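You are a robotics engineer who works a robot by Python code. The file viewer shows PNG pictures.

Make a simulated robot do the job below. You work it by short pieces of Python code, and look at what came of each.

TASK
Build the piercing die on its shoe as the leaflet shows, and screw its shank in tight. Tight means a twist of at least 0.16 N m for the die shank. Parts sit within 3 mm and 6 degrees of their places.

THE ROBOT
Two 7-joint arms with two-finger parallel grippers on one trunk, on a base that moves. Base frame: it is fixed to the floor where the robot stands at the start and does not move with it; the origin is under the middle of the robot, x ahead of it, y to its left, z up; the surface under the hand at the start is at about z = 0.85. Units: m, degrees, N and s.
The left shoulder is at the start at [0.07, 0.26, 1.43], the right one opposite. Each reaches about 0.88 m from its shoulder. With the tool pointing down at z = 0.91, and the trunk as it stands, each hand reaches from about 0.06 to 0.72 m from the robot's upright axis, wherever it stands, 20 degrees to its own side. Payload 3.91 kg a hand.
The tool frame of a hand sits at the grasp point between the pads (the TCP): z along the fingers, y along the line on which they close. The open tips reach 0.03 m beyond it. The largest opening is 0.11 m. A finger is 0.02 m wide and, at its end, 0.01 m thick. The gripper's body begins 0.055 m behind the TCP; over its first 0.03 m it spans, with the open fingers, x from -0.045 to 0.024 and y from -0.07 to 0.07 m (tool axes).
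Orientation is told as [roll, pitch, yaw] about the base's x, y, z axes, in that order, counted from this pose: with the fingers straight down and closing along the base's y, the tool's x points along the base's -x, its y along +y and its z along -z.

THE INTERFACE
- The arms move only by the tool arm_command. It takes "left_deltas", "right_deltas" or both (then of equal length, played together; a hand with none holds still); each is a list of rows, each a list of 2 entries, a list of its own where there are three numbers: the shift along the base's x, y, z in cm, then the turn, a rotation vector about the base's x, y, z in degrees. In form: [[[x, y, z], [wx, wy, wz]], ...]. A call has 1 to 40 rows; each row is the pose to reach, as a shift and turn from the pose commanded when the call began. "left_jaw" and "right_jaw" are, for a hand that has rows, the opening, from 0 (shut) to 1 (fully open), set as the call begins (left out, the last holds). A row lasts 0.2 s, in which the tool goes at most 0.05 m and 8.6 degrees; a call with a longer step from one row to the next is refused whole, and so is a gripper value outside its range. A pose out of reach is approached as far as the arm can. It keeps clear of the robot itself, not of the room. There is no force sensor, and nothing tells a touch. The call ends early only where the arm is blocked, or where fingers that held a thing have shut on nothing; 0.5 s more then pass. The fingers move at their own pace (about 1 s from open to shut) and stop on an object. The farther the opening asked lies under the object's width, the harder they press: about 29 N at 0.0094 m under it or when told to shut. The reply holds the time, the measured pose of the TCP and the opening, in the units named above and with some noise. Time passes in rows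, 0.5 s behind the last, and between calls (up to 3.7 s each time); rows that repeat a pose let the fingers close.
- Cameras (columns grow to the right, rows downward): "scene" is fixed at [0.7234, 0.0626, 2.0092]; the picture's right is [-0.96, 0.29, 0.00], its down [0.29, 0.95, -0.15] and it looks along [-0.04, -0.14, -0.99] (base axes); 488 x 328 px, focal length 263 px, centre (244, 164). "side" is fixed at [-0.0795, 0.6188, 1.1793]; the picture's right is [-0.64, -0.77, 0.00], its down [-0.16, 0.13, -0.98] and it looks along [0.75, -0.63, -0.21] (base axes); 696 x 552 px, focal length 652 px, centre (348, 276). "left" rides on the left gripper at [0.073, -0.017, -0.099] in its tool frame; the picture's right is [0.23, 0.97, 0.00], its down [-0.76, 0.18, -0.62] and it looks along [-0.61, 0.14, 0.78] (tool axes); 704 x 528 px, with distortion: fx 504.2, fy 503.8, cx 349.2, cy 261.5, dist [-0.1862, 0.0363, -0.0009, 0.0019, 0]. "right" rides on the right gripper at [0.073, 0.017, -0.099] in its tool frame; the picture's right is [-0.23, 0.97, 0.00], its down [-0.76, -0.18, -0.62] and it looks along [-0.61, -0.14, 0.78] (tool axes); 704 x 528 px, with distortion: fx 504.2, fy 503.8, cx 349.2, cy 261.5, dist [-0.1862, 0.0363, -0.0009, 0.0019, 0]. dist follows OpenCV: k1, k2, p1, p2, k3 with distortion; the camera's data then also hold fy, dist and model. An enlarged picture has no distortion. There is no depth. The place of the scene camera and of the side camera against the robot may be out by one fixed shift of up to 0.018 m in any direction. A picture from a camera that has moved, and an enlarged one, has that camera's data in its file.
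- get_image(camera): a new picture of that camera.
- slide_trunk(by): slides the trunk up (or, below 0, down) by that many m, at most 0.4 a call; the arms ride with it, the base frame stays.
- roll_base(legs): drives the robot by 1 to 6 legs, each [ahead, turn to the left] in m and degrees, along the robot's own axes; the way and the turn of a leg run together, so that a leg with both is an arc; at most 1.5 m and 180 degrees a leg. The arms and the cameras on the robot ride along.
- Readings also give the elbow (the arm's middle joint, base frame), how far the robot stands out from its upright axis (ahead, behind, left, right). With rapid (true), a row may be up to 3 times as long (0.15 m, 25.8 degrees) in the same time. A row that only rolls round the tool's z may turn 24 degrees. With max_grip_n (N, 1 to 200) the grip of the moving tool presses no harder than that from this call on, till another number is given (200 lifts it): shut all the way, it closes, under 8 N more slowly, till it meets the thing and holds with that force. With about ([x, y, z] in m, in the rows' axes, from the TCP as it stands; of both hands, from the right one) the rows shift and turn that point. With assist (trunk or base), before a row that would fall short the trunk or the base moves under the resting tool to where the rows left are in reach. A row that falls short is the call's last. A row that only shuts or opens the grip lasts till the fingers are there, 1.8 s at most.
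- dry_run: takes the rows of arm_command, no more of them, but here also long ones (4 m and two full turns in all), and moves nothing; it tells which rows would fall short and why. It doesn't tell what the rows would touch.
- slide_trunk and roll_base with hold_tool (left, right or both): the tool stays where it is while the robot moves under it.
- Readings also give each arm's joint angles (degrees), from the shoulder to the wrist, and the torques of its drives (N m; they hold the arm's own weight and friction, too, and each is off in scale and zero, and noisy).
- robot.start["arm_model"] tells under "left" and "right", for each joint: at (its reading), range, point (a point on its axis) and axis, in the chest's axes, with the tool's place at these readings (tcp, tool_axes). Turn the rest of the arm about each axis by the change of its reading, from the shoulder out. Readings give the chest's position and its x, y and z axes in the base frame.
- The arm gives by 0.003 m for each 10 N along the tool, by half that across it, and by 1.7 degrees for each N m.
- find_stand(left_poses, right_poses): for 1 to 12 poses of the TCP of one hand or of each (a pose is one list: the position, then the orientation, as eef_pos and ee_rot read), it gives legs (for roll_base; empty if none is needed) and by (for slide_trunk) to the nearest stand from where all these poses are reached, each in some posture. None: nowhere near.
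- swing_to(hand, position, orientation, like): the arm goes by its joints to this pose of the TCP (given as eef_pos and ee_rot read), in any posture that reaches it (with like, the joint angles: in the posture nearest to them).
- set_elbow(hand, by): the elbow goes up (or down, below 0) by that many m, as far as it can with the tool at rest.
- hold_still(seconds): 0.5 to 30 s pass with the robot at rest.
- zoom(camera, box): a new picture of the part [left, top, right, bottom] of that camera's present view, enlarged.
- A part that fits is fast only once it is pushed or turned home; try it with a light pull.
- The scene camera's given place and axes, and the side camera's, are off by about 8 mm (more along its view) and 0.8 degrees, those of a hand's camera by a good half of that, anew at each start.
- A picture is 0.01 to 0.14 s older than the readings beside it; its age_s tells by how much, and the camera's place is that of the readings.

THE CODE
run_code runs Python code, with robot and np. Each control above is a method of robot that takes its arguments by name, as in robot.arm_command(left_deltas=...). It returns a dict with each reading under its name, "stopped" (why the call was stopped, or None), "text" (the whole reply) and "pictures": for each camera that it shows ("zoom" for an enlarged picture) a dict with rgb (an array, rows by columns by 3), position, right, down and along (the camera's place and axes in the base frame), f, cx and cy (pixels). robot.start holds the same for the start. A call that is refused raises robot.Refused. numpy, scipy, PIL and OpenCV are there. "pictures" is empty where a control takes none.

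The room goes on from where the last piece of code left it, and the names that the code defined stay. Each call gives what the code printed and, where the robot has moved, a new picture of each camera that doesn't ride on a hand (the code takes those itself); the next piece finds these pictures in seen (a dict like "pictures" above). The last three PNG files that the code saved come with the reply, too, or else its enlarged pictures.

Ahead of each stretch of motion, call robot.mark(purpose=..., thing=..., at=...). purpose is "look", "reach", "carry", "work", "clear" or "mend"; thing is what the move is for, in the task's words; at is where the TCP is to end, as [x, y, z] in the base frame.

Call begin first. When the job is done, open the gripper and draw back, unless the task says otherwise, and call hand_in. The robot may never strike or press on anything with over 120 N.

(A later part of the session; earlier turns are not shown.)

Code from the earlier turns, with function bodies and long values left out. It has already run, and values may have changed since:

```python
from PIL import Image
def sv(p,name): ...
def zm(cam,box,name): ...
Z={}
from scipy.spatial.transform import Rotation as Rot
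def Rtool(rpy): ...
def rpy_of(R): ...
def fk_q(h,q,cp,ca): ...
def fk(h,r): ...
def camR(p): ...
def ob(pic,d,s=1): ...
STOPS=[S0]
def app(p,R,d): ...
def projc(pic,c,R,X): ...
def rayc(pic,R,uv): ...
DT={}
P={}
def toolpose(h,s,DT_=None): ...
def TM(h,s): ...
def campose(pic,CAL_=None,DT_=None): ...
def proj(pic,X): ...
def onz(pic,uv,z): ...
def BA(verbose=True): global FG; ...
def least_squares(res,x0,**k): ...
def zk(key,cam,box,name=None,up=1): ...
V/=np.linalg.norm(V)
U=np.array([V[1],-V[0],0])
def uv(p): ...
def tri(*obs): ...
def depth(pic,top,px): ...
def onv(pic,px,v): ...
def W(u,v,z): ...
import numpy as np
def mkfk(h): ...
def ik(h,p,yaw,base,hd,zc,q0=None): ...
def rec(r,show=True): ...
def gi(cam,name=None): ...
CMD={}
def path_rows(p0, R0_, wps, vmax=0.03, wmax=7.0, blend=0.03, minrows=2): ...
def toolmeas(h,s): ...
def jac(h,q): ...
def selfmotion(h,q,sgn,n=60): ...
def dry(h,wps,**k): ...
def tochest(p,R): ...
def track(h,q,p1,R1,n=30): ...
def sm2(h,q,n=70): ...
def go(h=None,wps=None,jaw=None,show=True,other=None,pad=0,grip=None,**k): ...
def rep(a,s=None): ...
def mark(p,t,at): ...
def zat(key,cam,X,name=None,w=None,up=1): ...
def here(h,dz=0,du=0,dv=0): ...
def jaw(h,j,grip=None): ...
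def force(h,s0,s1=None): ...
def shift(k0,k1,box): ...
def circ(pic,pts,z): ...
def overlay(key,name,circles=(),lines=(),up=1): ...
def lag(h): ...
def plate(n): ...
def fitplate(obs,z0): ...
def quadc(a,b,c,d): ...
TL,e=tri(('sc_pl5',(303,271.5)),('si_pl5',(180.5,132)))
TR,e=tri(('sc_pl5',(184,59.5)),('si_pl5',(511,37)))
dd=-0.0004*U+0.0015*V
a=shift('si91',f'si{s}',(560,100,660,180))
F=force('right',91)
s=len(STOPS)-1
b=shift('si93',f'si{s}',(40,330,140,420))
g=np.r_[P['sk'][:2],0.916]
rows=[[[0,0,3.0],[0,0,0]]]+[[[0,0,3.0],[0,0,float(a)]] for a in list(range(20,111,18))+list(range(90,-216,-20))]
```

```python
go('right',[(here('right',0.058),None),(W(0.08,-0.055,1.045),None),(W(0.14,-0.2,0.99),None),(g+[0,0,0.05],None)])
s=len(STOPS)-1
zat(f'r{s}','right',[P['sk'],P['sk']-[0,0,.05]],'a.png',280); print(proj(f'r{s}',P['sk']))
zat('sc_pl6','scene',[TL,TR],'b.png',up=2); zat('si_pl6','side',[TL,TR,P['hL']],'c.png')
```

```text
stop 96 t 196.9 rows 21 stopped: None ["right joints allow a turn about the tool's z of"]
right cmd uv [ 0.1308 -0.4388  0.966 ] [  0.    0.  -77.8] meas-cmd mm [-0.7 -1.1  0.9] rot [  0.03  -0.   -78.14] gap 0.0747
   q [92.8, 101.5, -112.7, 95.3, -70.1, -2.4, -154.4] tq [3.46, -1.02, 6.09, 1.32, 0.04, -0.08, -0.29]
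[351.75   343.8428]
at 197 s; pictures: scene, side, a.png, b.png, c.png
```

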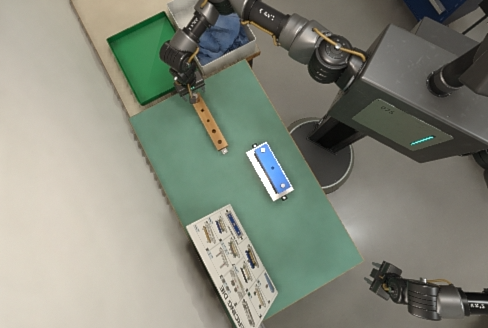

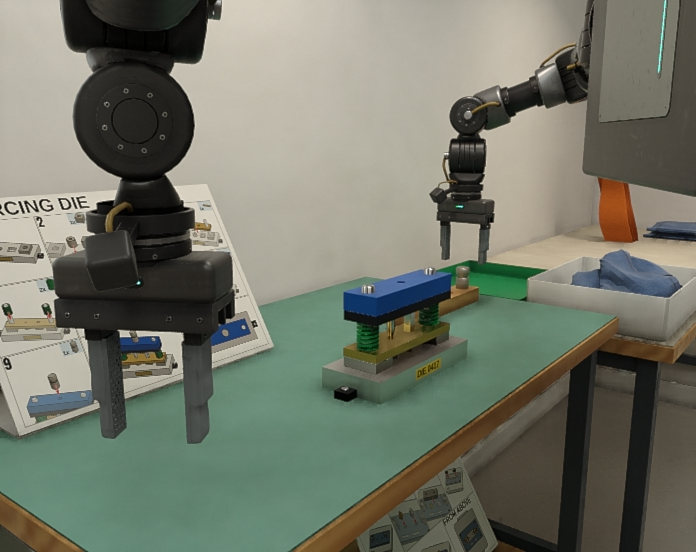

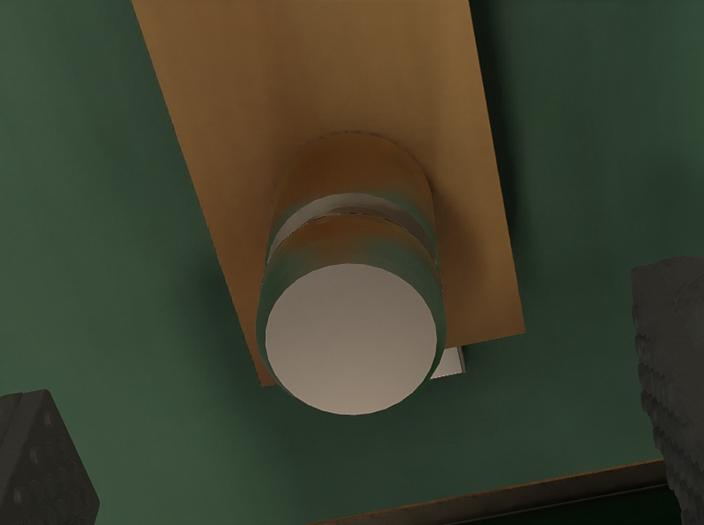

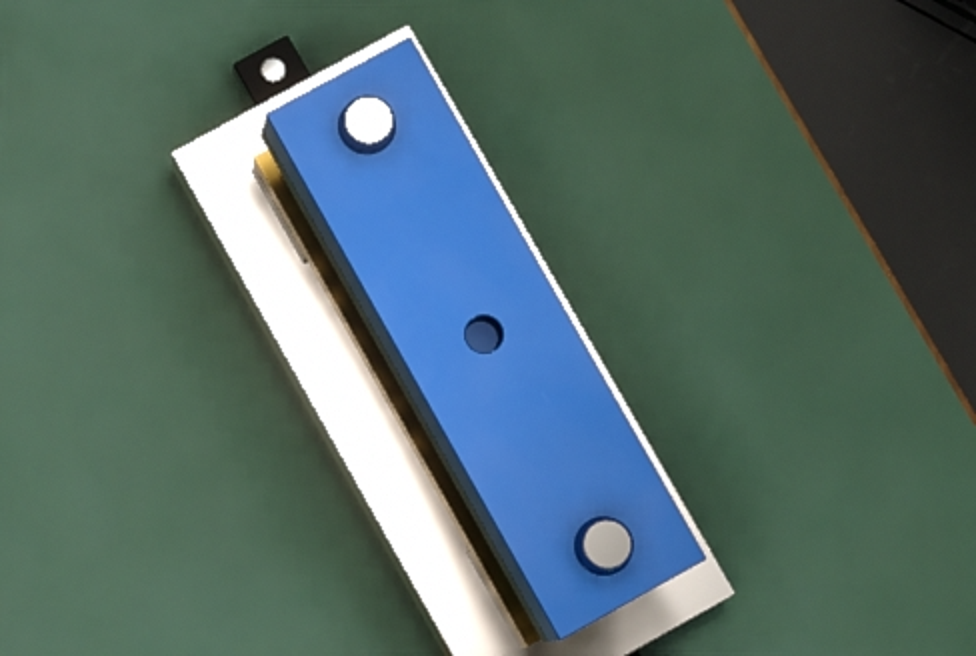

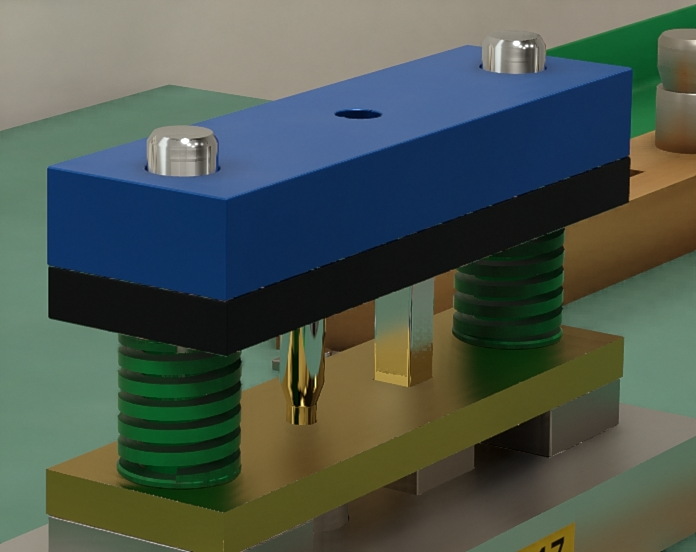

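```python
HC,e=tri(('sc_pl6',(242,166.75)),('si_pl6',(358.5,114))); print(uv(HC),e)
ob('r96',dict(sk=(351.5,342),rkRF=(526,332),rkRN=(262,387))); BA(False); print(DT[('right',96)],uv(P['sk']))
g=np.r_[P['sk'][:2],0.916]+0.0005*U+0.0008*V
go('right',[(g,None)],vmax=0.015,jaw=0.42)
s=len(STOPS)-1
zat(f'r{s}','right',[P['sk'],P['sk']-[0,0,.05]],'a.png',300); print(proj(f'r{s}',P['sk'])); p,R=toolpose('right',s); print(R.T@(P['sk']-p))
```

```text
[-0.0008  0.0012  0.9861] [0.07, 0.07]
[-0.0001 -0.0001  0.      0.0001  0.      0.0001] [ 0.1307 -0.4386  0.9241]
stop 97 t 198.3 rows 5 stopped: None ["right joints allow a turn about the tool's z of"]
right cmd uv [ 0.1312 -0.4378  0.916 ] [  0.    0.  -77.8] meas-cmd mm [-1.3  0.1  1.1] rot [ -0.09  -0.02 -78.12] gap 0.046
   q [88.2, 97.2, -121.6, 92.2, -56.7, -1.0, -153.3] tq [2.53, 1.06, 4.9, 1.53, 0.08, -0.11, -0.37]
[352.6579 376.0251]
[-0.0006  0.0004 -0.0074]
at 198 s; pictures: scene, side, a.png
```

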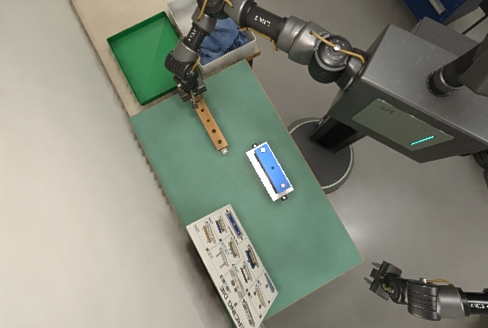

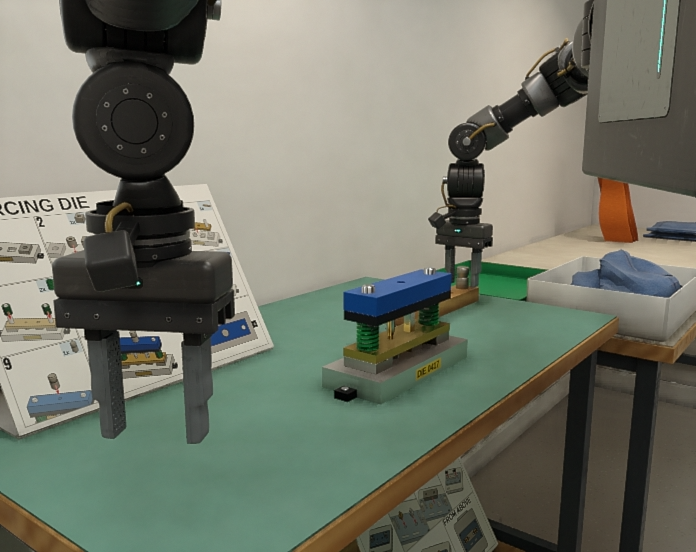

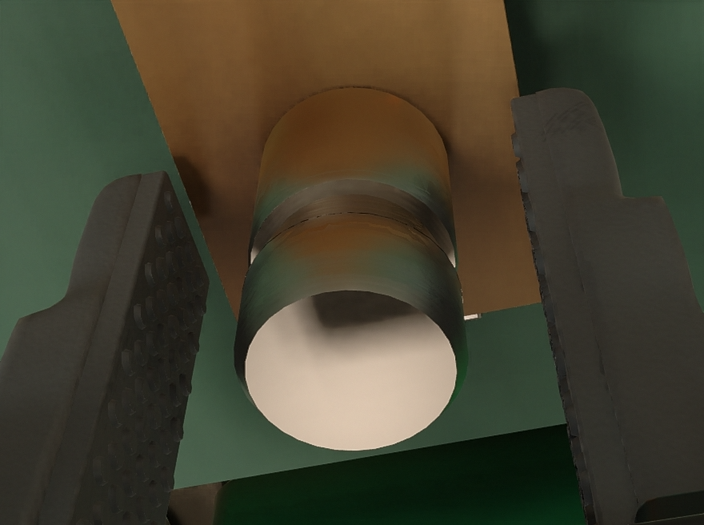

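```python
r=jaw('right',0); assert 0.02<r['right_finger_gap']<0.03
t=np.r_[HC[:2],1.041]
mark('carry','die shank',np.r_[HC[:2],1.03])
go('right',[(g+[0,0,0.035],0,0.015),(W(0.135,-0.2,1.01),40),(W(0.075,-0.04,1.058),88),(t+[0,0,0.015],110),(t,None,0.008)],wmax=8)
s=len(STOPS)-1; print(STOPS[-1]["right joints allow a turn about the tool's z of"])
zat(f'r{s}','right',[HC,HC+[0,0,0.06]],'a.png',330); zat(f'si{s}','side',HC+[0,0,0.025],'c.png')
```

```text
stop 98 t 199.3 None
right cmd uv [ 0.1312 -0.4378  0.916 ] [  0.    0.  -77.8] meas-cmd mm [-1.3  0.3  0.9] rot [  0.01  -0.   -78.12] gap 0.0266
   q [88.1, 97.2, -121.6, 92.2, -56.5, -1.0, -153.3] tq [2.85, 0.58, 4.59, 1.18, -0.05, 0.01, -0.4]
stop 99 t 204.3 rows 23 stopped: None ["right joints allow a turn about the tool's z of"]
right cmd uv [-0.0008  0.0012  1.041 ] [ 0.   0.  32.2] meas-cmd mm [0.6 0.9 0.5] rot [ 0.09  0.11 32.1 ] gap 0.0266
   q [103.3, 35.9, -116.2, 140.2, -69.8, -6.7, -157.4] tq [16.27, -1.24, 4.36, 2.63, 0.01, -0.05, -0.3]
[330.0, -10.0]
at 204 s; pictures: scene, side, a.png, c.png
```

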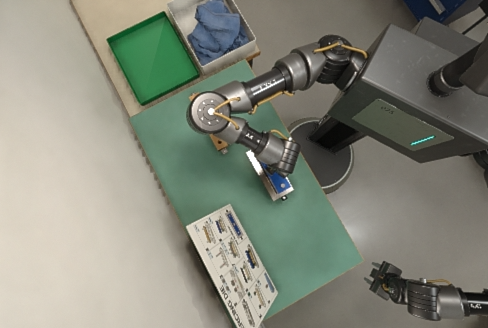

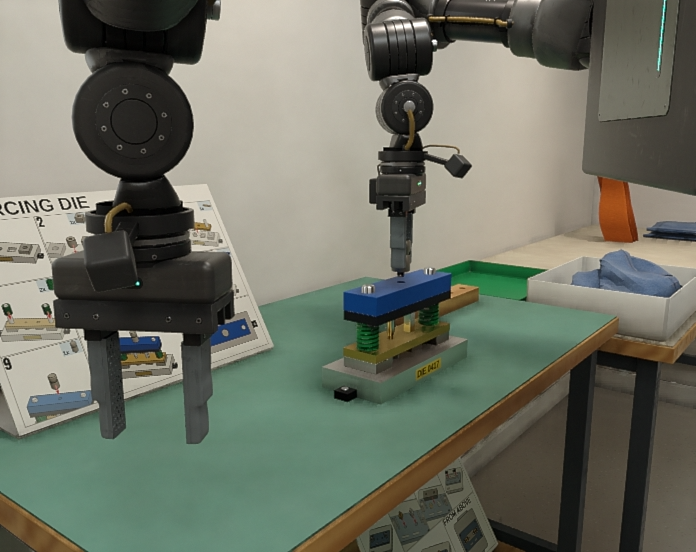

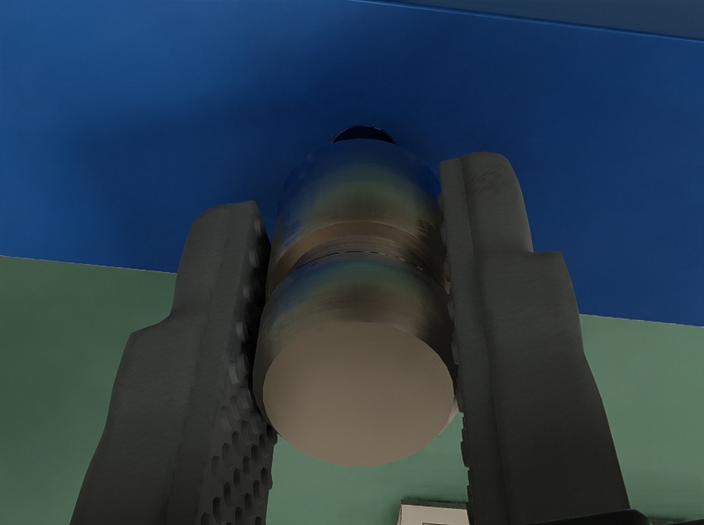

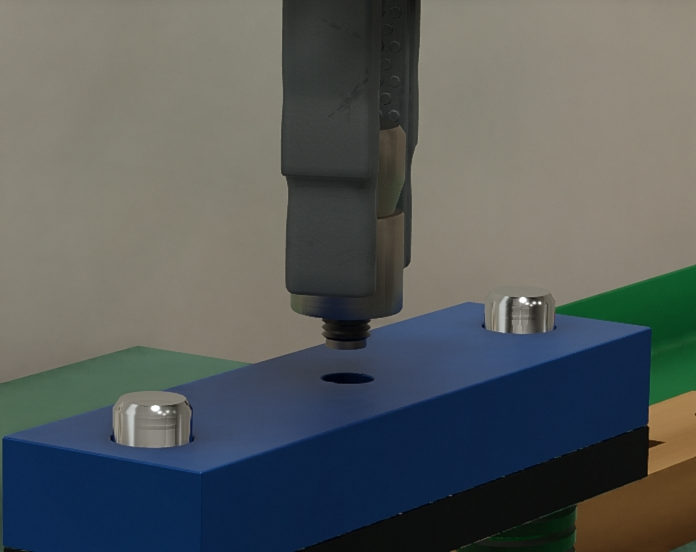

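```python
im=Z['si99']['rgb'][290:400,280:420].astype(float); im=np.clip((im/255)**0.55*300,0,255).astype(np.uint8); Image.fromarray(im).resize((840,660),Image.BICUBIC).save('b.png')
print('shoulder',depth('si99',HC,(346.5,307)),'tip',depth('si99',HC,(346,345)))
p,R=toolpose('right',99)
top,d=circ('r99',[(263,395),(290,343),(358,321),(425,342),(454,393),(425,446),(358,466),(290,445)],p[2]+0.0074); print('top',uv(top),d,R.T@(top-p))
bot,d=circ('r99',[(284,188),(310,153),(360,138),(410,152),(438,183)],p[2]+0.0074-0.045); print('bot',uv(bot),d,R.T@(bot-p),proj('si99',bot))
c,d=circ('r99',[(332,143),(345,131),(364,126),(383,131),(396,144)],HC[2]); print('hole',uv(c),d,uv(HC))
overlay('r99','a.png',[(HC,0.013),(np.r_[top[:2],top[2]-0.045],0.0265)],[[HC+0.0279*U-0.08*V,HC+0.0279*U+0.08*V],[HC-0.0279*U-0.08*V,HC-0.0279*U+0.08*V]])
```

```text
shoulder (np.float64(1.0036549256731915), np.float64(2.72454421142415)) tip (np.float64(0.9942549256731915), np.float64(2.5538225407665136))
top [0.0005 0.0022 1.0484] 0.024031815922999442 [-0.0004  0.     -0.0074]
bot [0.0001 0.0022 1.0034] 0.026121485211214934 [-0.0001  0.      0.0376] [343.7455 308.0657]
hole [-0.0002  0.0023  0.9861] 0.012512441106272004 [-0.0008  0.0012  0.9861]
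at 204 s; pictures: b.png, a.png
```

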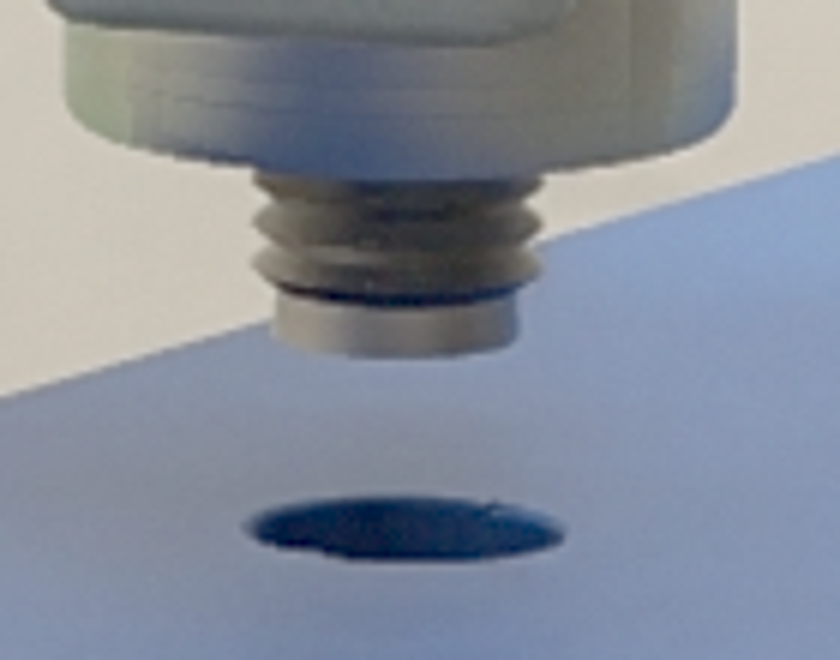

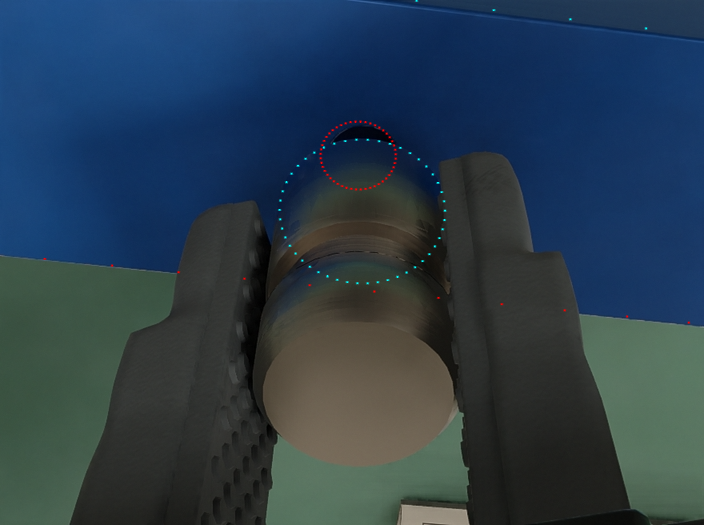

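```python
def look(name='c.png'):
    s=len(STOPS)-1; zat(f'si{s}','side',HC+[0,0,0.025],name); return f'si{s}'
dd=-0.0004*U-0.0002*V
go('right',[(here('right',-0.005)+dd,None,0.005),(here('right',-0.0135)+dd,None,0.003)]); force('right',99)
k=look(); print(shift('si99',k,(280,160,410,300)))
```

```text
stop 100 t 205.8 rows 6 stopped: None ["right joints allow a turn about the tool's z of"]
right cmd uv [-0.0012  0.001   1.0275] [ 0.   0.  32.2] meas-cmd mm [-0.6 -0.   3.4] rot [ 0.02  0.01 32.1 ] gap 0.0266
   q [101.5, 35.6, -116.5, 139.3, -69.8, -8.4, -158.0] tq [14.48, -1.44, 3.29, 1.06, 0.35, -0.32, -0.24]
force by hand (u,v,z) N [ 2.5  3.2 -9. ] Nm [-0.23  0.45 -0.07]
[ 3.73 41.27  0.95]
at 206 s; pictures: scene, side, c.png
```

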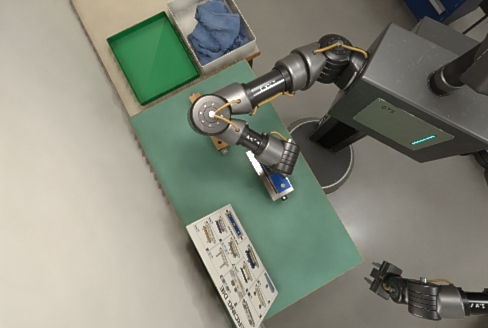

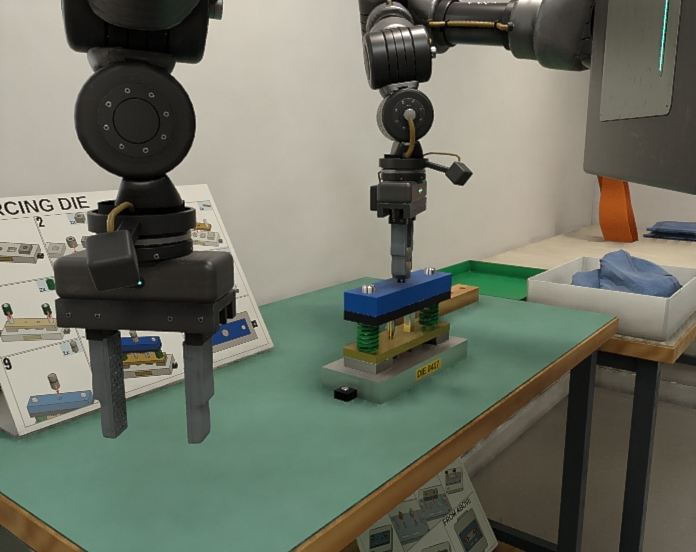

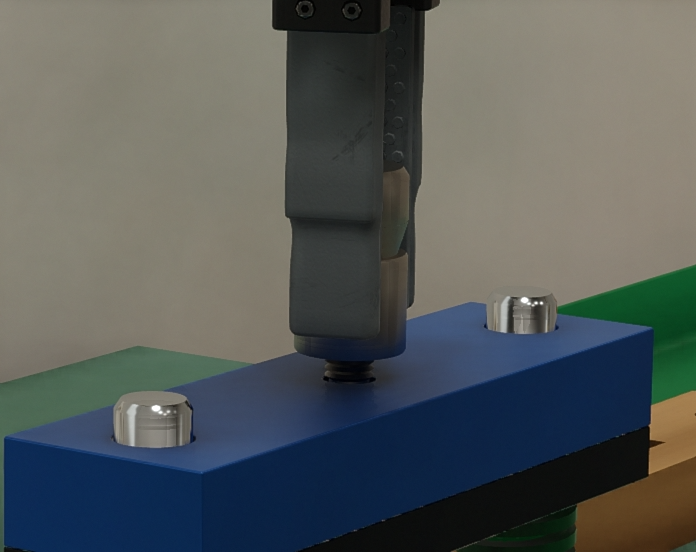

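```python
def spin(deg,dz=0,du=0,dv=0,step=20,jawv=None,grip=None):
    n=max(1,int(np.ceil(abs(deg)/step))); d=np.array([0,0,dz])+du*U+dv*V
    fr=np.linspace(0,1,n+1)[1:]
    if n>=5:
        w=np.r_[0.5,np.ones(n-1),0.5]; fr=np.cumsum(w)/w.sum()
    rows=[[[round(float(a),4) for a in d*100*f],[0,0,round(float(deg*f),3)]] for f in fr]
    t=robot.dry_run(right_deltas=rows)['text']; assert 'every row' in t,t
    a=dict(right_deltas=rows)
    if jawv is not None: a['right_jaw']=jawv
    if grip: a['max_grip_n']=grip
    r=rec(robot.arm_command(**a),False)
    CMD['right']=[CMD['right'][0]+d,Rot.from_euler('z',deg,degrees=True).as_matrix()@CMD['right'][1]]
    print('stop',len(STOPS)-1,'t',r['clock'],r['stopped'],r.get("right joints allow a turn about the tool's z of")); rep('right'); return r
mark('work','die shank',here('right',-0.004))
spin(-180,-0.0005,0.0004); force('right',99)
k=look(); print(shift('si100',k,(280,200,410,340)))
```

```text
stop 101 t 208.3 None [150.0, -190.0]
right cmd uv [-0.0008  0.001   1.027 ] [   0.     0.  -147.8] meas-cmd mm [0.  0.4 3.5] rot [   0.1     0.11 -147.5 ] gap 0.0266
   q [104.7, 34.1, -121.8, 139.2, -65.4, -9.1, 21.3] tq [13.39, -1.25, 3.2, 0.79, 0.27, -0.25, -0.22]
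force by hand (u,v,z) N [  3.    3.3 -11.8] Nm [-0.32  0.54 -0.09]
[-4.17  3.51  0.95]
at 208 s; pictures: scene, side, c.png
```

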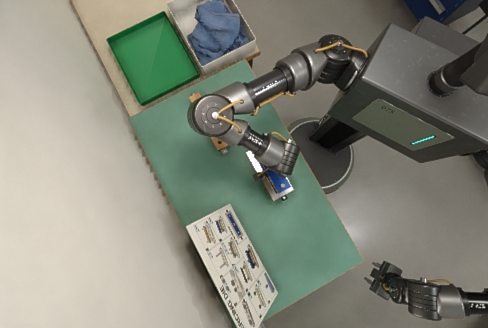

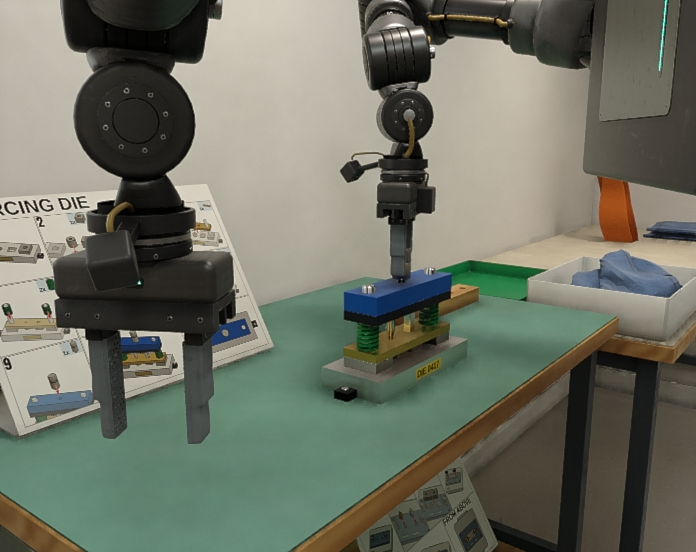

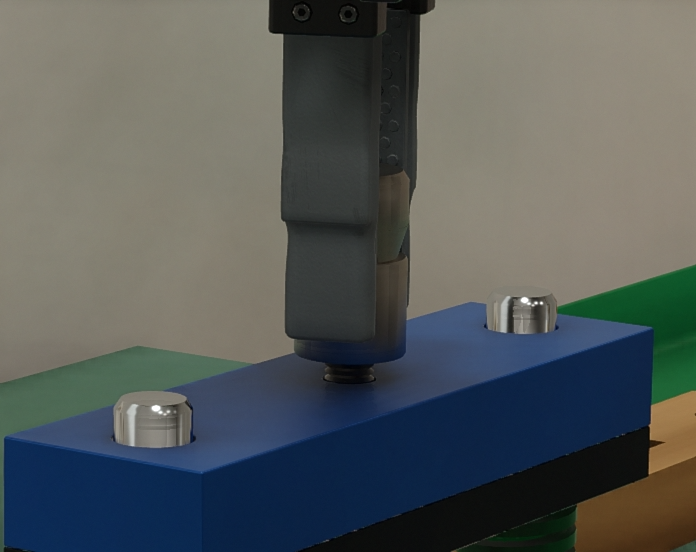

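```python
spin(-146,-0.0002); force('right',99)
k=look()
def crop(keys,name='b.png'):
    ims=[np.clip((Z[k]['rgb'][320:400,280:420].astype(float)/255)**0.6*300,0,255).astype(np.uint8) for k in keys]
    Image.fromarray(np.vstack(ims)).resize((700,400*len(keys)),Image.BICUBIC).save(name)
crop(['si100',k])
```

```text
stop 102 t 210.5 None [0.0, -340.0]
right cmd uv [-0.0008  0.001   1.0268] [ 0.   0.  66.2] meas-cmd mm [ 0.1 -0.3  2.7] rot [-0.08  0.11 66.34] gap 0.0266
   q [107.2, 32.7, -125.9, 139.1, -61.6, -9.2, 167.1] tq [15.26, -2.29, 4.09, 1.62, 0.23, -0.61, -0.31]
force by hand (u,v,z) N [ 0.2  3.6 -6.5] Nm [-0.3  -0.36  0.02]
at 211 s; pictures: scene, side, c.png, b.png
```

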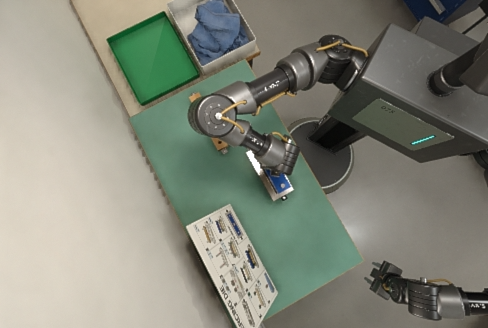

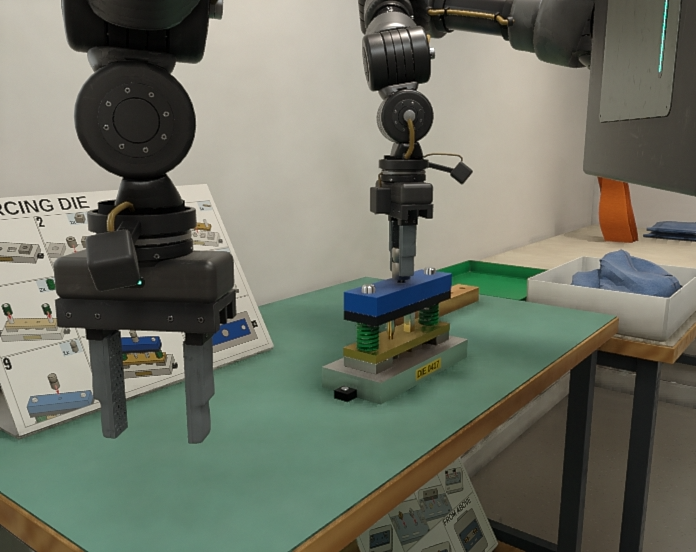

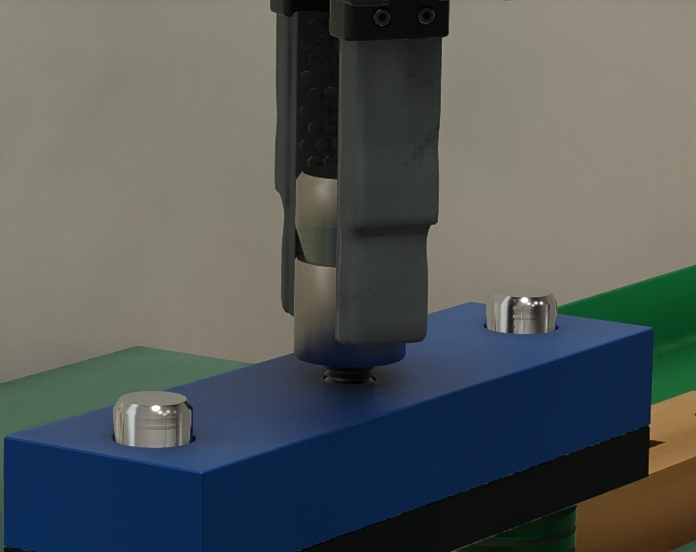

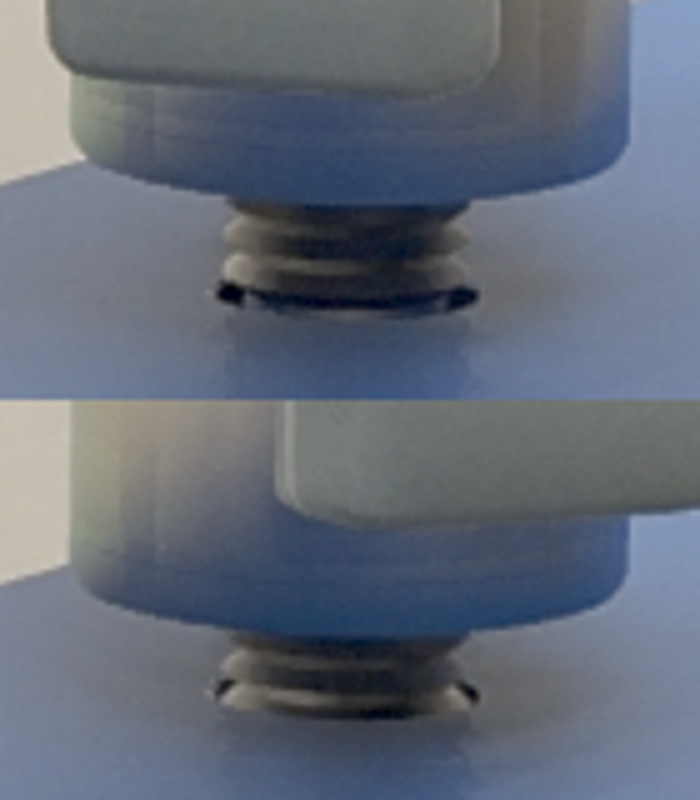

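```python
def stroke(up,deg=330):
    jaw('right',0.36)
    spin(330,up,step=23)
    r=jaw('right',0); assert 0.022<r['right_finger_gap']<0.03
    spin(-deg,-0.002*deg/330,step=22); force('right',99)
    return look()
k1=stroke(0.0022)
crop([k,k1])
```

```text
stop 103 t 211.5 None
right cmd uv [-0.0008  0.001   1.0268] [ 0.   0.  66.2] meas-cmd mm [0.7 0.6 1.1] rot [-0.09  0.09 66.35] gap 0.0394
   q [106.9, 32.6, -125.9, 138.9, -61.6, -9.5, 167.0] tq [15.86, -1.26, 3.51, 2.57, -0.01, -0.09, -0.27]
stop 104 t 215.1 None [330.0, -10.0]
right cmd uv [-0.0008  0.001   1.029 ] [ 0.   0.  36.2] meas-cmd mm [-0.   0.4  1.2] rot [-0.01  0.12 36.59] gap 0.0394
   q [101.3, 35.6, -116.7, 139.2, -69.7, -8.6, -162.6] tq [15.69, 0.39, 4.34, 1.89, 0.03, 0.08, -0.28]
stop 105 t 215.6 None
right cmd uv [-0.0008  0.001   1.029 ] [ 0.   0.  36.2] meas-cmd mm [ 0.6 -0.3 -0. ] rot [-0.1   0.13 35.99] gap 0.0263
   q [101.3, 35.6, -116.7, 139.1, -69.8, -8.5, -162.1] tq [15.75, -1.09, 4.84, 1.86, 0.6, -0.29, -0.4]
stop 106 t 219.2 None [0.0, -340.0]
right cmd uv [-0.0008  0.001   1.027 ] [ 0.   0.  66.2] meas-cmd mm [ 0.2  0.3 -0.1] rot [-0.1   0.19 65.96] gap 0.0262
   q [106.8, 32.5, -126.1, 138.8, -61.5, -9.6, 167.5] tq [16.03, -1.03, 4.83, 2.73, 0.82, 0.08, -0.33]
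force by hand (u,v,z) N [-0.6  0.9 -0.2] Nm [0.3  0.45 0.02]
at 219 s; pictures: scene, side, c.png, b.png
```

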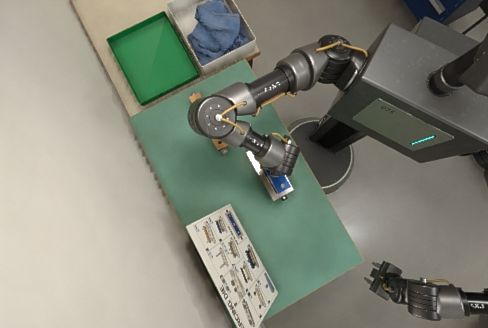

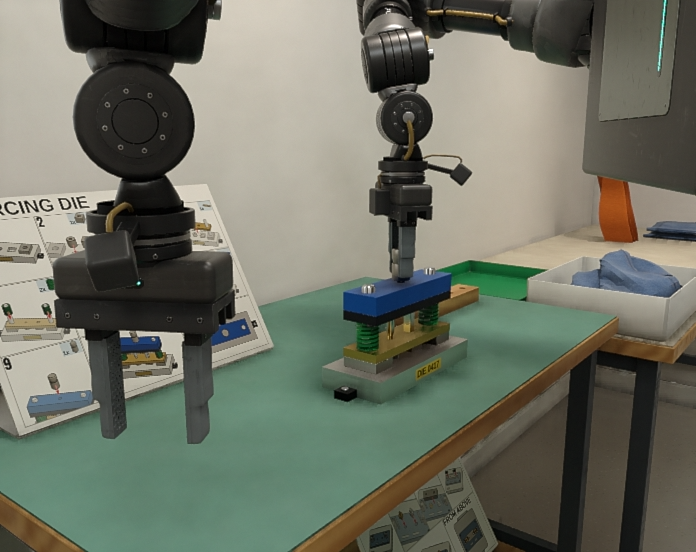

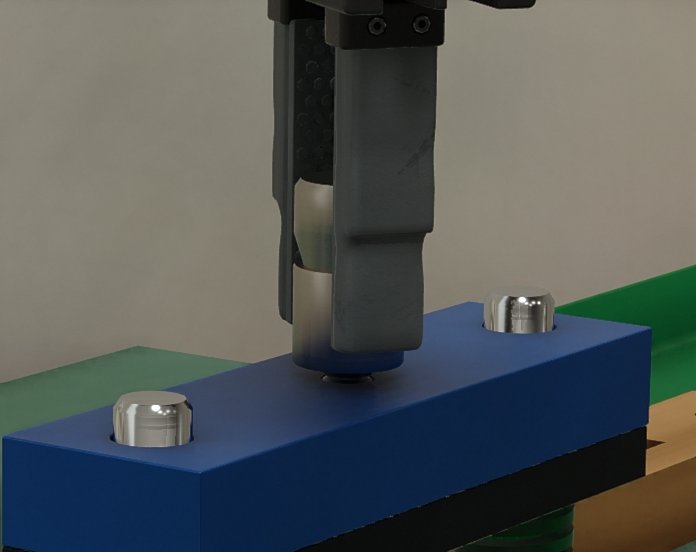

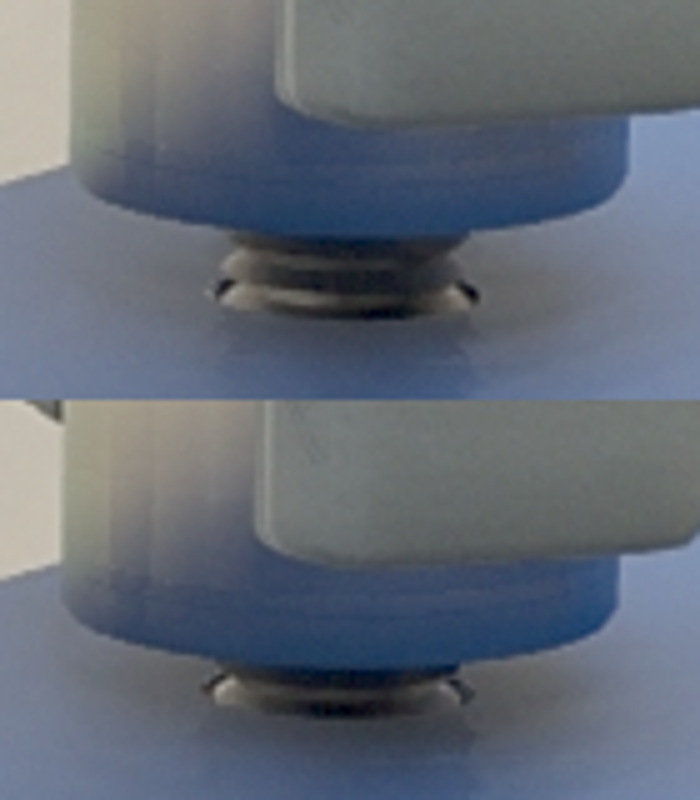

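```python
k2=stroke(0.0003)
crop([k1,k2])
a=np.linspace(0,2*np.pi,200); print('seated front edge',proj(k2,HC+0.0131*np.c_[np.cos(a),np.sin(a),0*a])[:,1].max(), shift('si102',k1,(296,168,332,280)),shift('si102',k2,(296,168,332,280)))
```

```text
stop 107 t 220.2 None
right cmd uv [-0.0008  0.001   1.027 ] [ 0.   0.  66.2] meas-cmd mm [-0.6  0.9  0.7] rot [-0.11  0.18 65.93] gap 0.0393
   q [106.8, 32.4, -126.1, 138.9, -61.5, -9.7, 167.6] tq [15.78, -0.57, 4.04, 1.75, 0.05, -0.03, -0.38]
stop 108 t 223.9 None [330.0, -10.0]
right cmd uv [-0.0008  0.001   1.0273] [ 0.   0.  36.2] meas-cmd mm [-0.4  0.5  1. ] rot [ 0.27  0.07 36.11] gap 0.0393
   q [101.1, 35.7, -117.1, 139.2, -69.3, -9.3, -162.4] tq [15.36, -0.26, 4.25, 2.47, 0.05, -0.09, -0.3]
stop 109 t 224.7 None
right cmd uv [-0.0008  0.001   1.0273] [ 0.   0.  36.2] meas-cmd mm [ 0.4 -0.4  1.1] rot [ 0.18  0.05 36.08] gap 0.0261
   q [101.1, 35.7, -117.1, 139.1, -69.4, -9.3, -162.4] tq [16.2, -0.88, 4.58, 1.67, 0.56, -0.12, -0.37]
stop 110 t 228.4 None [0.0, -340.0]
right cmd uv [-0.0008  0.001   1.0253] [ 0.   0.  66.2] meas-cmd mm [ 0.9  0.2 -0.1] rot [ 0.18  0.03 66.13] gap 0.0261
   q [106.5, 32.8, -126.1, 138.9, -61.4, -10.0, 167.0] tq [15.61, -1.39, 3.18, 3.52, 0.21, 0.35, -0.35]
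force by hand (u,v,z) N [-2.  -1.5 -1.2] Nm [0.15 0.04 0.05]
seated front edge 390.05531309236943 [-1.71  6.13  0.99] [-2.78 12.95  0.99]
at 228 s; pictures: scene, side, c.png, b.png
```

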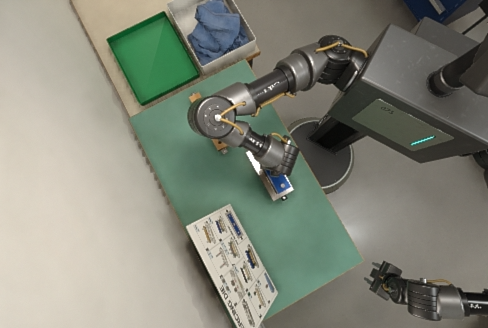

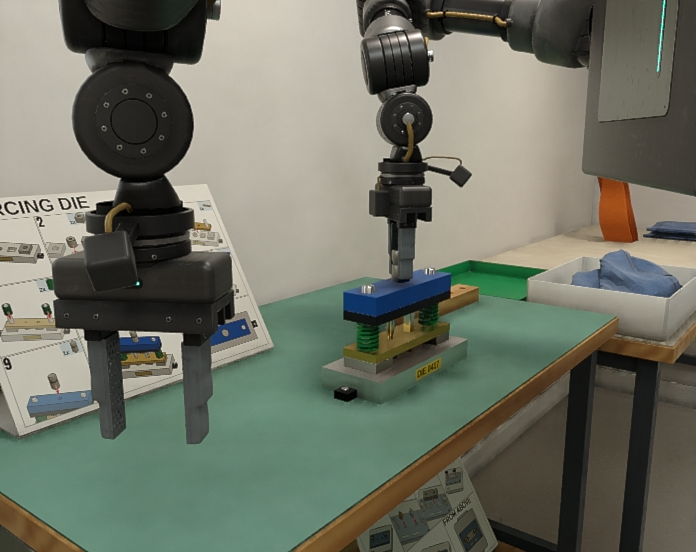

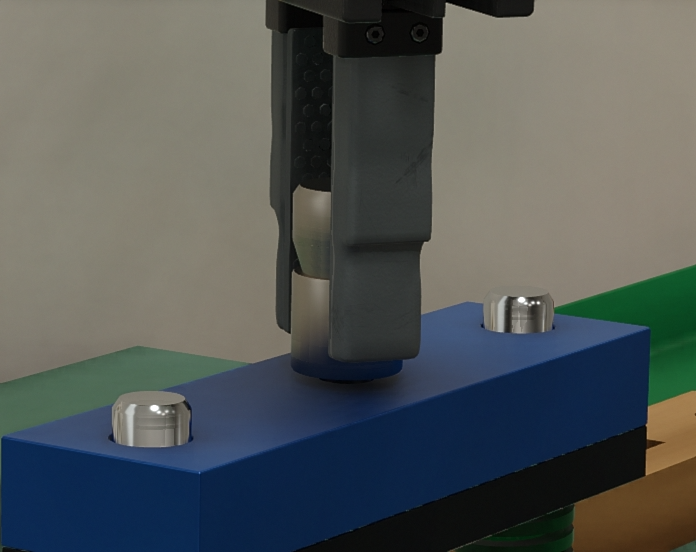

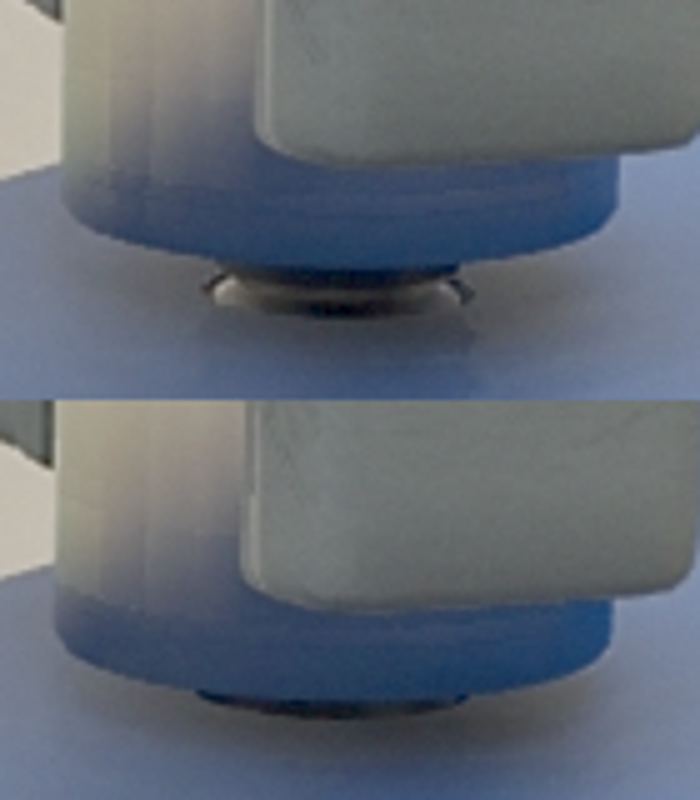

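```python
jaw('right',0.36)
spin(330,0.0003,du=-0.0003,step=23)
r=jaw('right',0,grip=15); assert 0.022<r['right_finger_gap']<0.03
spin(-330,-0.002,step=22); force('right',99)
k3=look(); crop([k2,k3]); print(shift('si102',k3,(296,168,332,280)))
print('tq7 free',np.mean([x['right_joint torques'][6] for x in STOPS]),np.std([x['right_joint torques'][6] for x in STOPS]))
```

```text
stop 111 t 229.2 None
right cmd uv [-0.0008  0.001   1.0253] [ 0.   0.  66.2] meas-cmd mm [ 0.4 -0.2 -0.4] rot [ 0.18  0.02 66.09] gap 0.0393
   q [106.4, 32.8, -126.1, 138.9, -61.4, -10.1, 167.1] tq [15.95, -2.02, 4.2, 1.97, 0.0, 0.0, -0.32]
stop 112 t 232.9 None [330.0, -10.0]
right cmd uv [-0.0011  0.001   1.0256] [ 0.   0.  36.2] meas-cmd mm [ 0.5  0.7 -0.3] rot [ 0.11  0.07 36.26] gap 0.0393
   q [100.3, 35.9, -116.0, 139.0, -70.3, -9.2, -162.5] tq [15.82, -1.1, 3.89, 1.93, 0.03, -0.11, -0.26]
stop 113 t 234.1 None
right cmd uv [-0.0011  0.001   1.0256] [ 0.   0.  36.2] meas-cmd mm [1.4 0.6 0.3] rot [-0.    0.09 36.26] gap 0.0268
   q [100.4, 35.8, -116.0, 139.0, -70.4, -9.0, -162.4] tq [16.09, -1.02, 4.39, 2.66, 0.51, 0.0, -0.27]
stop 114 t 237.8 None [0.0, -340.0]
right cmd uv [-0.0011  0.001   1.0236] [ 0.   0.  66.2] meas-cmd mm [ 0.7 -0.4  0.5] rot [ 0.    0.06 66.21] gap 0.0268
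   q [105.8, 32.9, -125.6, 138.7, -62.0, -10.2, 166.9] tq [14.54, 0.04, 3.1, 3.17, -0.12, 0.47, -0.4]
force by hand (u,v,z) N [ 0.7 -3.6 -3.3] Nm [0.45 0.61 0.08]
[-2.58 19.57  0.98]
tq7 free -0.3250434782608696 0.05870151339495621
at 238 s; pictures: scene, side, c.png, b.png
```

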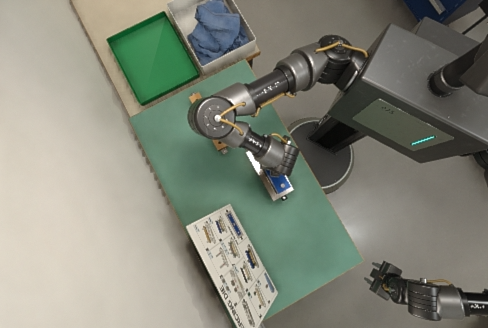

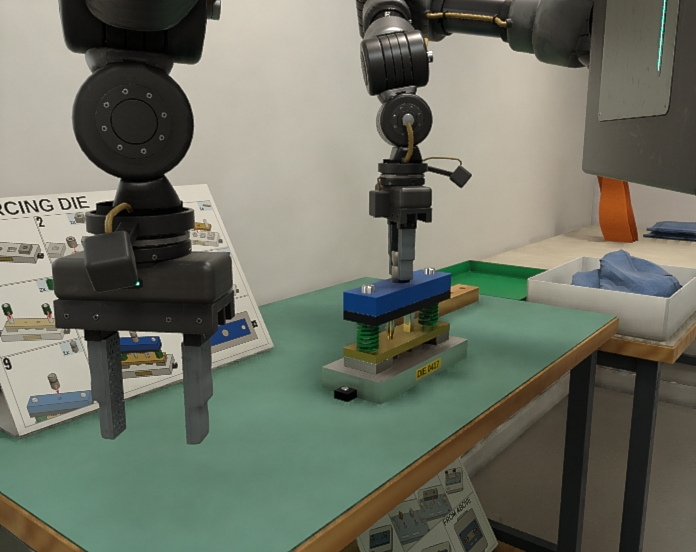

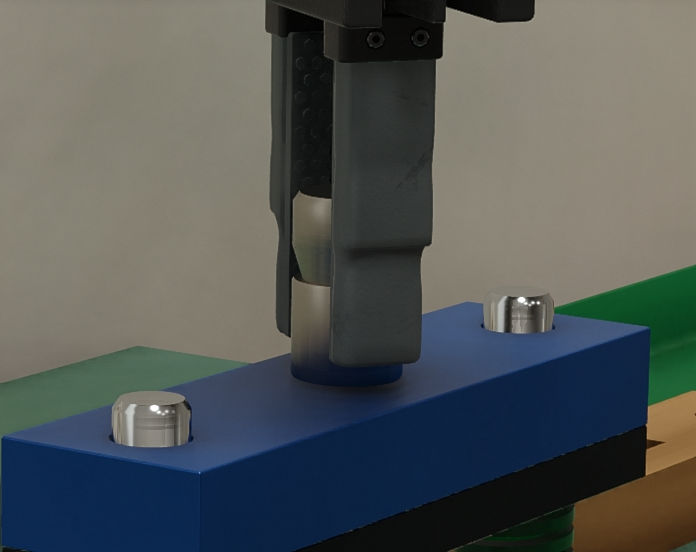

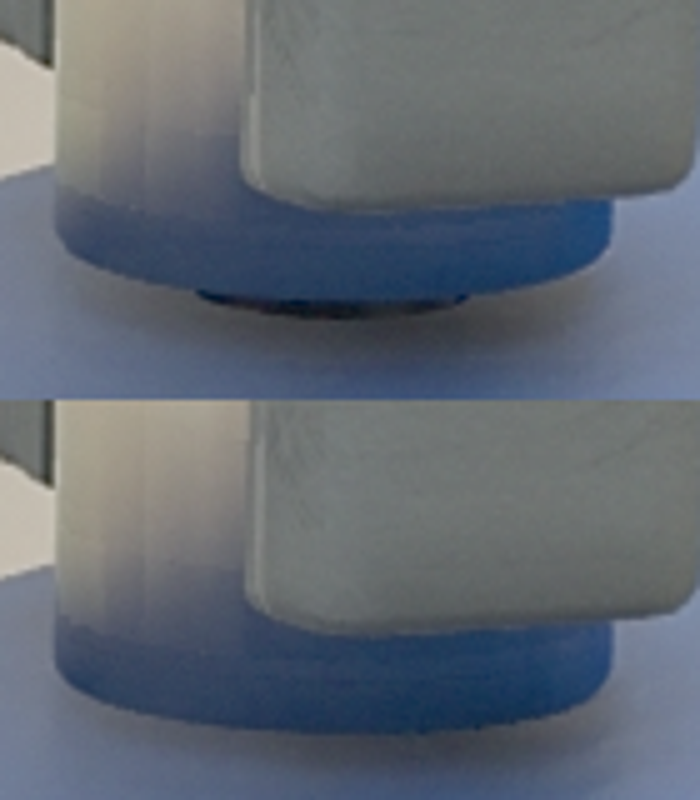

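```python
jaw('right',0.36)
spin(250,0.0003,du=-0.0003,step=23)
r=jaw('right',0,grip=15); assert 0.022<r['right_finger_gap']<0.03
T0=-0.325; tot=0
for a in [110,24,24,24,24,20]:
    r=spin(-a,-0.0018*a/330,step=22 if a>50 else 12); tot+=a
    tq=r['right_joint torques'][6]-T0; lagy=(r['right_ee_rot'][2]-rpy_of(CMD['right'][1])[2]+180)%360-180
    print('== turned',tot,'torque %.2f'%tq,'yaw lag %.2f'%lagy)
    if tq>0.17: break
k4=look(); crop([k3,k4])
```

```text
stop 115 t 238.4 None
right cmd uv [-0.0011  0.001   1.0236] [ 0.   0.  66.2] meas-cmd mm [ 0.2 -1.9  0.5] rot [ 0.01  0.18 66.01] gap 0.0397
   q [105.8, 33.0, -125.6, 138.7, -62.0, -10.2, 167.0] tq [15.55, -1.38, 4.32, 2.16, 0.04, -0.04, -0.35]
stop 116 t 241.2 None [250.0, -90.0]
right cmd uv [-0.0014  0.001   1.0239] [  0.    0.  -43.8] meas-cmd mm [ 0.5 -0.7  0.2] rot [ -0.11   0.04 -43.76] gap 0.0397
   q [101.5, 35.0, -118.3, 139.0, -68.5, -9.5, -82.4] tq [15.93, -1.1, 4.56, 1.96, -0.07, 0.0, -0.41]
stop 117 t 242.4 None
right cmd uv [-0.0014  0.001   1.0239] [  0.    0.  -43.8] meas-cmd mm [0.7 0.2 0.7] rot [ -0.08   0.07 -43.79] gap 0.0269
   q [101.5, 35.0, -118.2, 138.9, -68.5, -9.5, -82.4] tq [16.1, -1.22, 4.04, 2.99, 0.56, 0.06, -0.29]
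stop 118 t 244.0 None [140.0, -200.0]
right cmd uv [-0.0014  0.001   1.0233] [   0.     0.  -153.8] meas-cmd mm [ 1.3 -0.2  0.9] rot [  -0.09   -0.05 -153.4 ] gap 0.0269
   q [103.5, 34.3, -121.7, 138.9, -65.5, -10.1, 26.8] tq [15.0, -1.24, 4.57, 2.33, 0.93, 0.22, -0.07]
== turned 110 torque 0.26 yaw lag 0.40
at 244 s; pictures: scene, side, c.png, b.png
```

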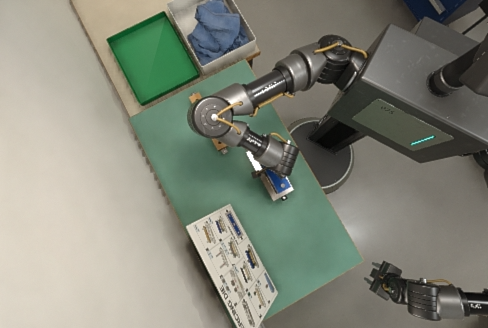

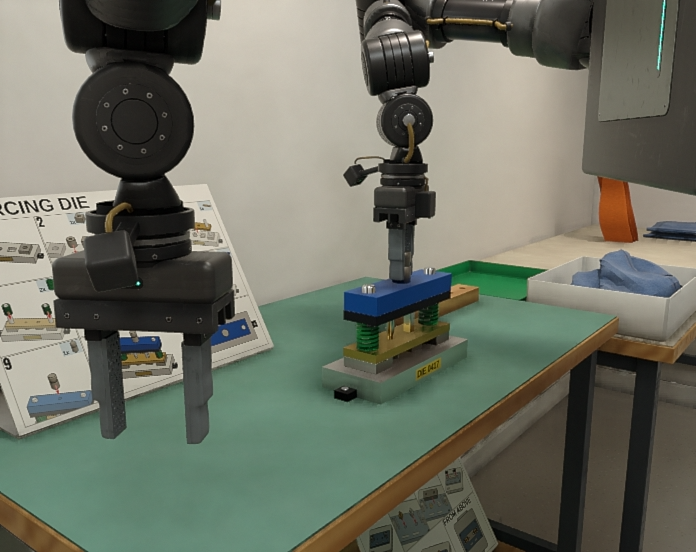

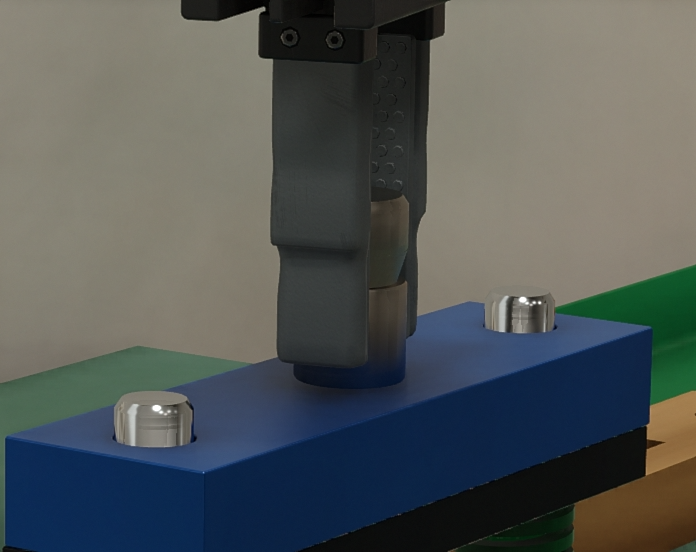

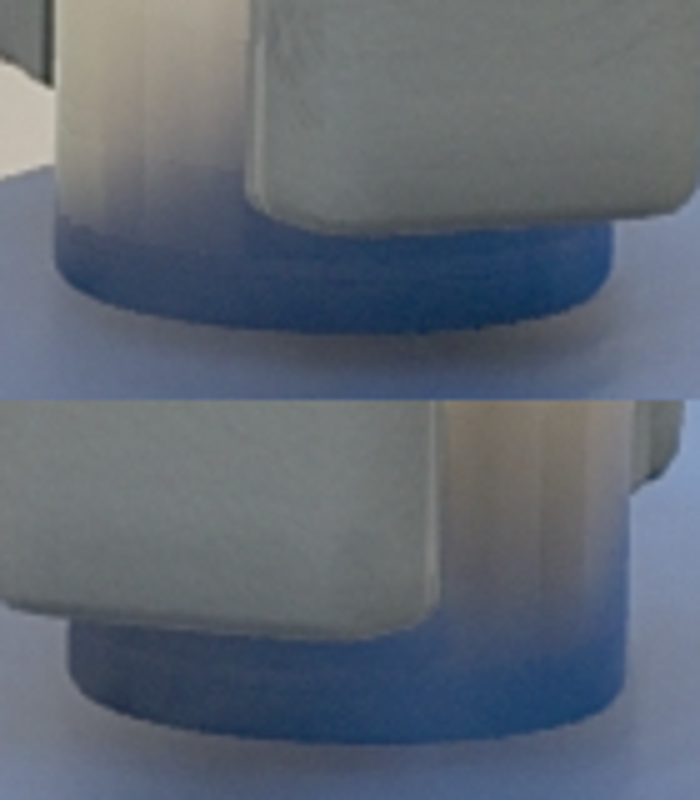

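```python
def rd(r):
    tq=r['right_joint torques'][6]-T0; lagy=(r['right_ee_rot'][2]-rpy_of(CMD['right'][1])[2]+180)%360-180
    print('== torque %.2f'%tq,'yaw lag %.2f'%lagy); return tq
zat('rA','right',HC+[0,0,0.04],'a.png',200)
r=spin(-12,0,step=4); rd(r)
zat('rB','right',HC+[0,0,0.04],'b.png',200)
k5=look()
```

```text
stop 119 t 245.0 None [130.0, -210.0]
right cmd uv [-0.0014  0.001   1.0233] [   0.     0.  -165.8] meas-cmd mm [ 0.5 -0.5  1. ] rot [  -0.      0.12 -165.24] gap 0.0269
   q [103.5, 34.0, -121.7, 139.0, -65.6, -10.2, 38.9] tq [13.78, -0.31, 4.3, 2.55, 0.94, 0.27, 0.0]
== torque 0.33 yaw lag 0.50
at 245 s; pictures: scene, side, a.png, b.png, c.png
```

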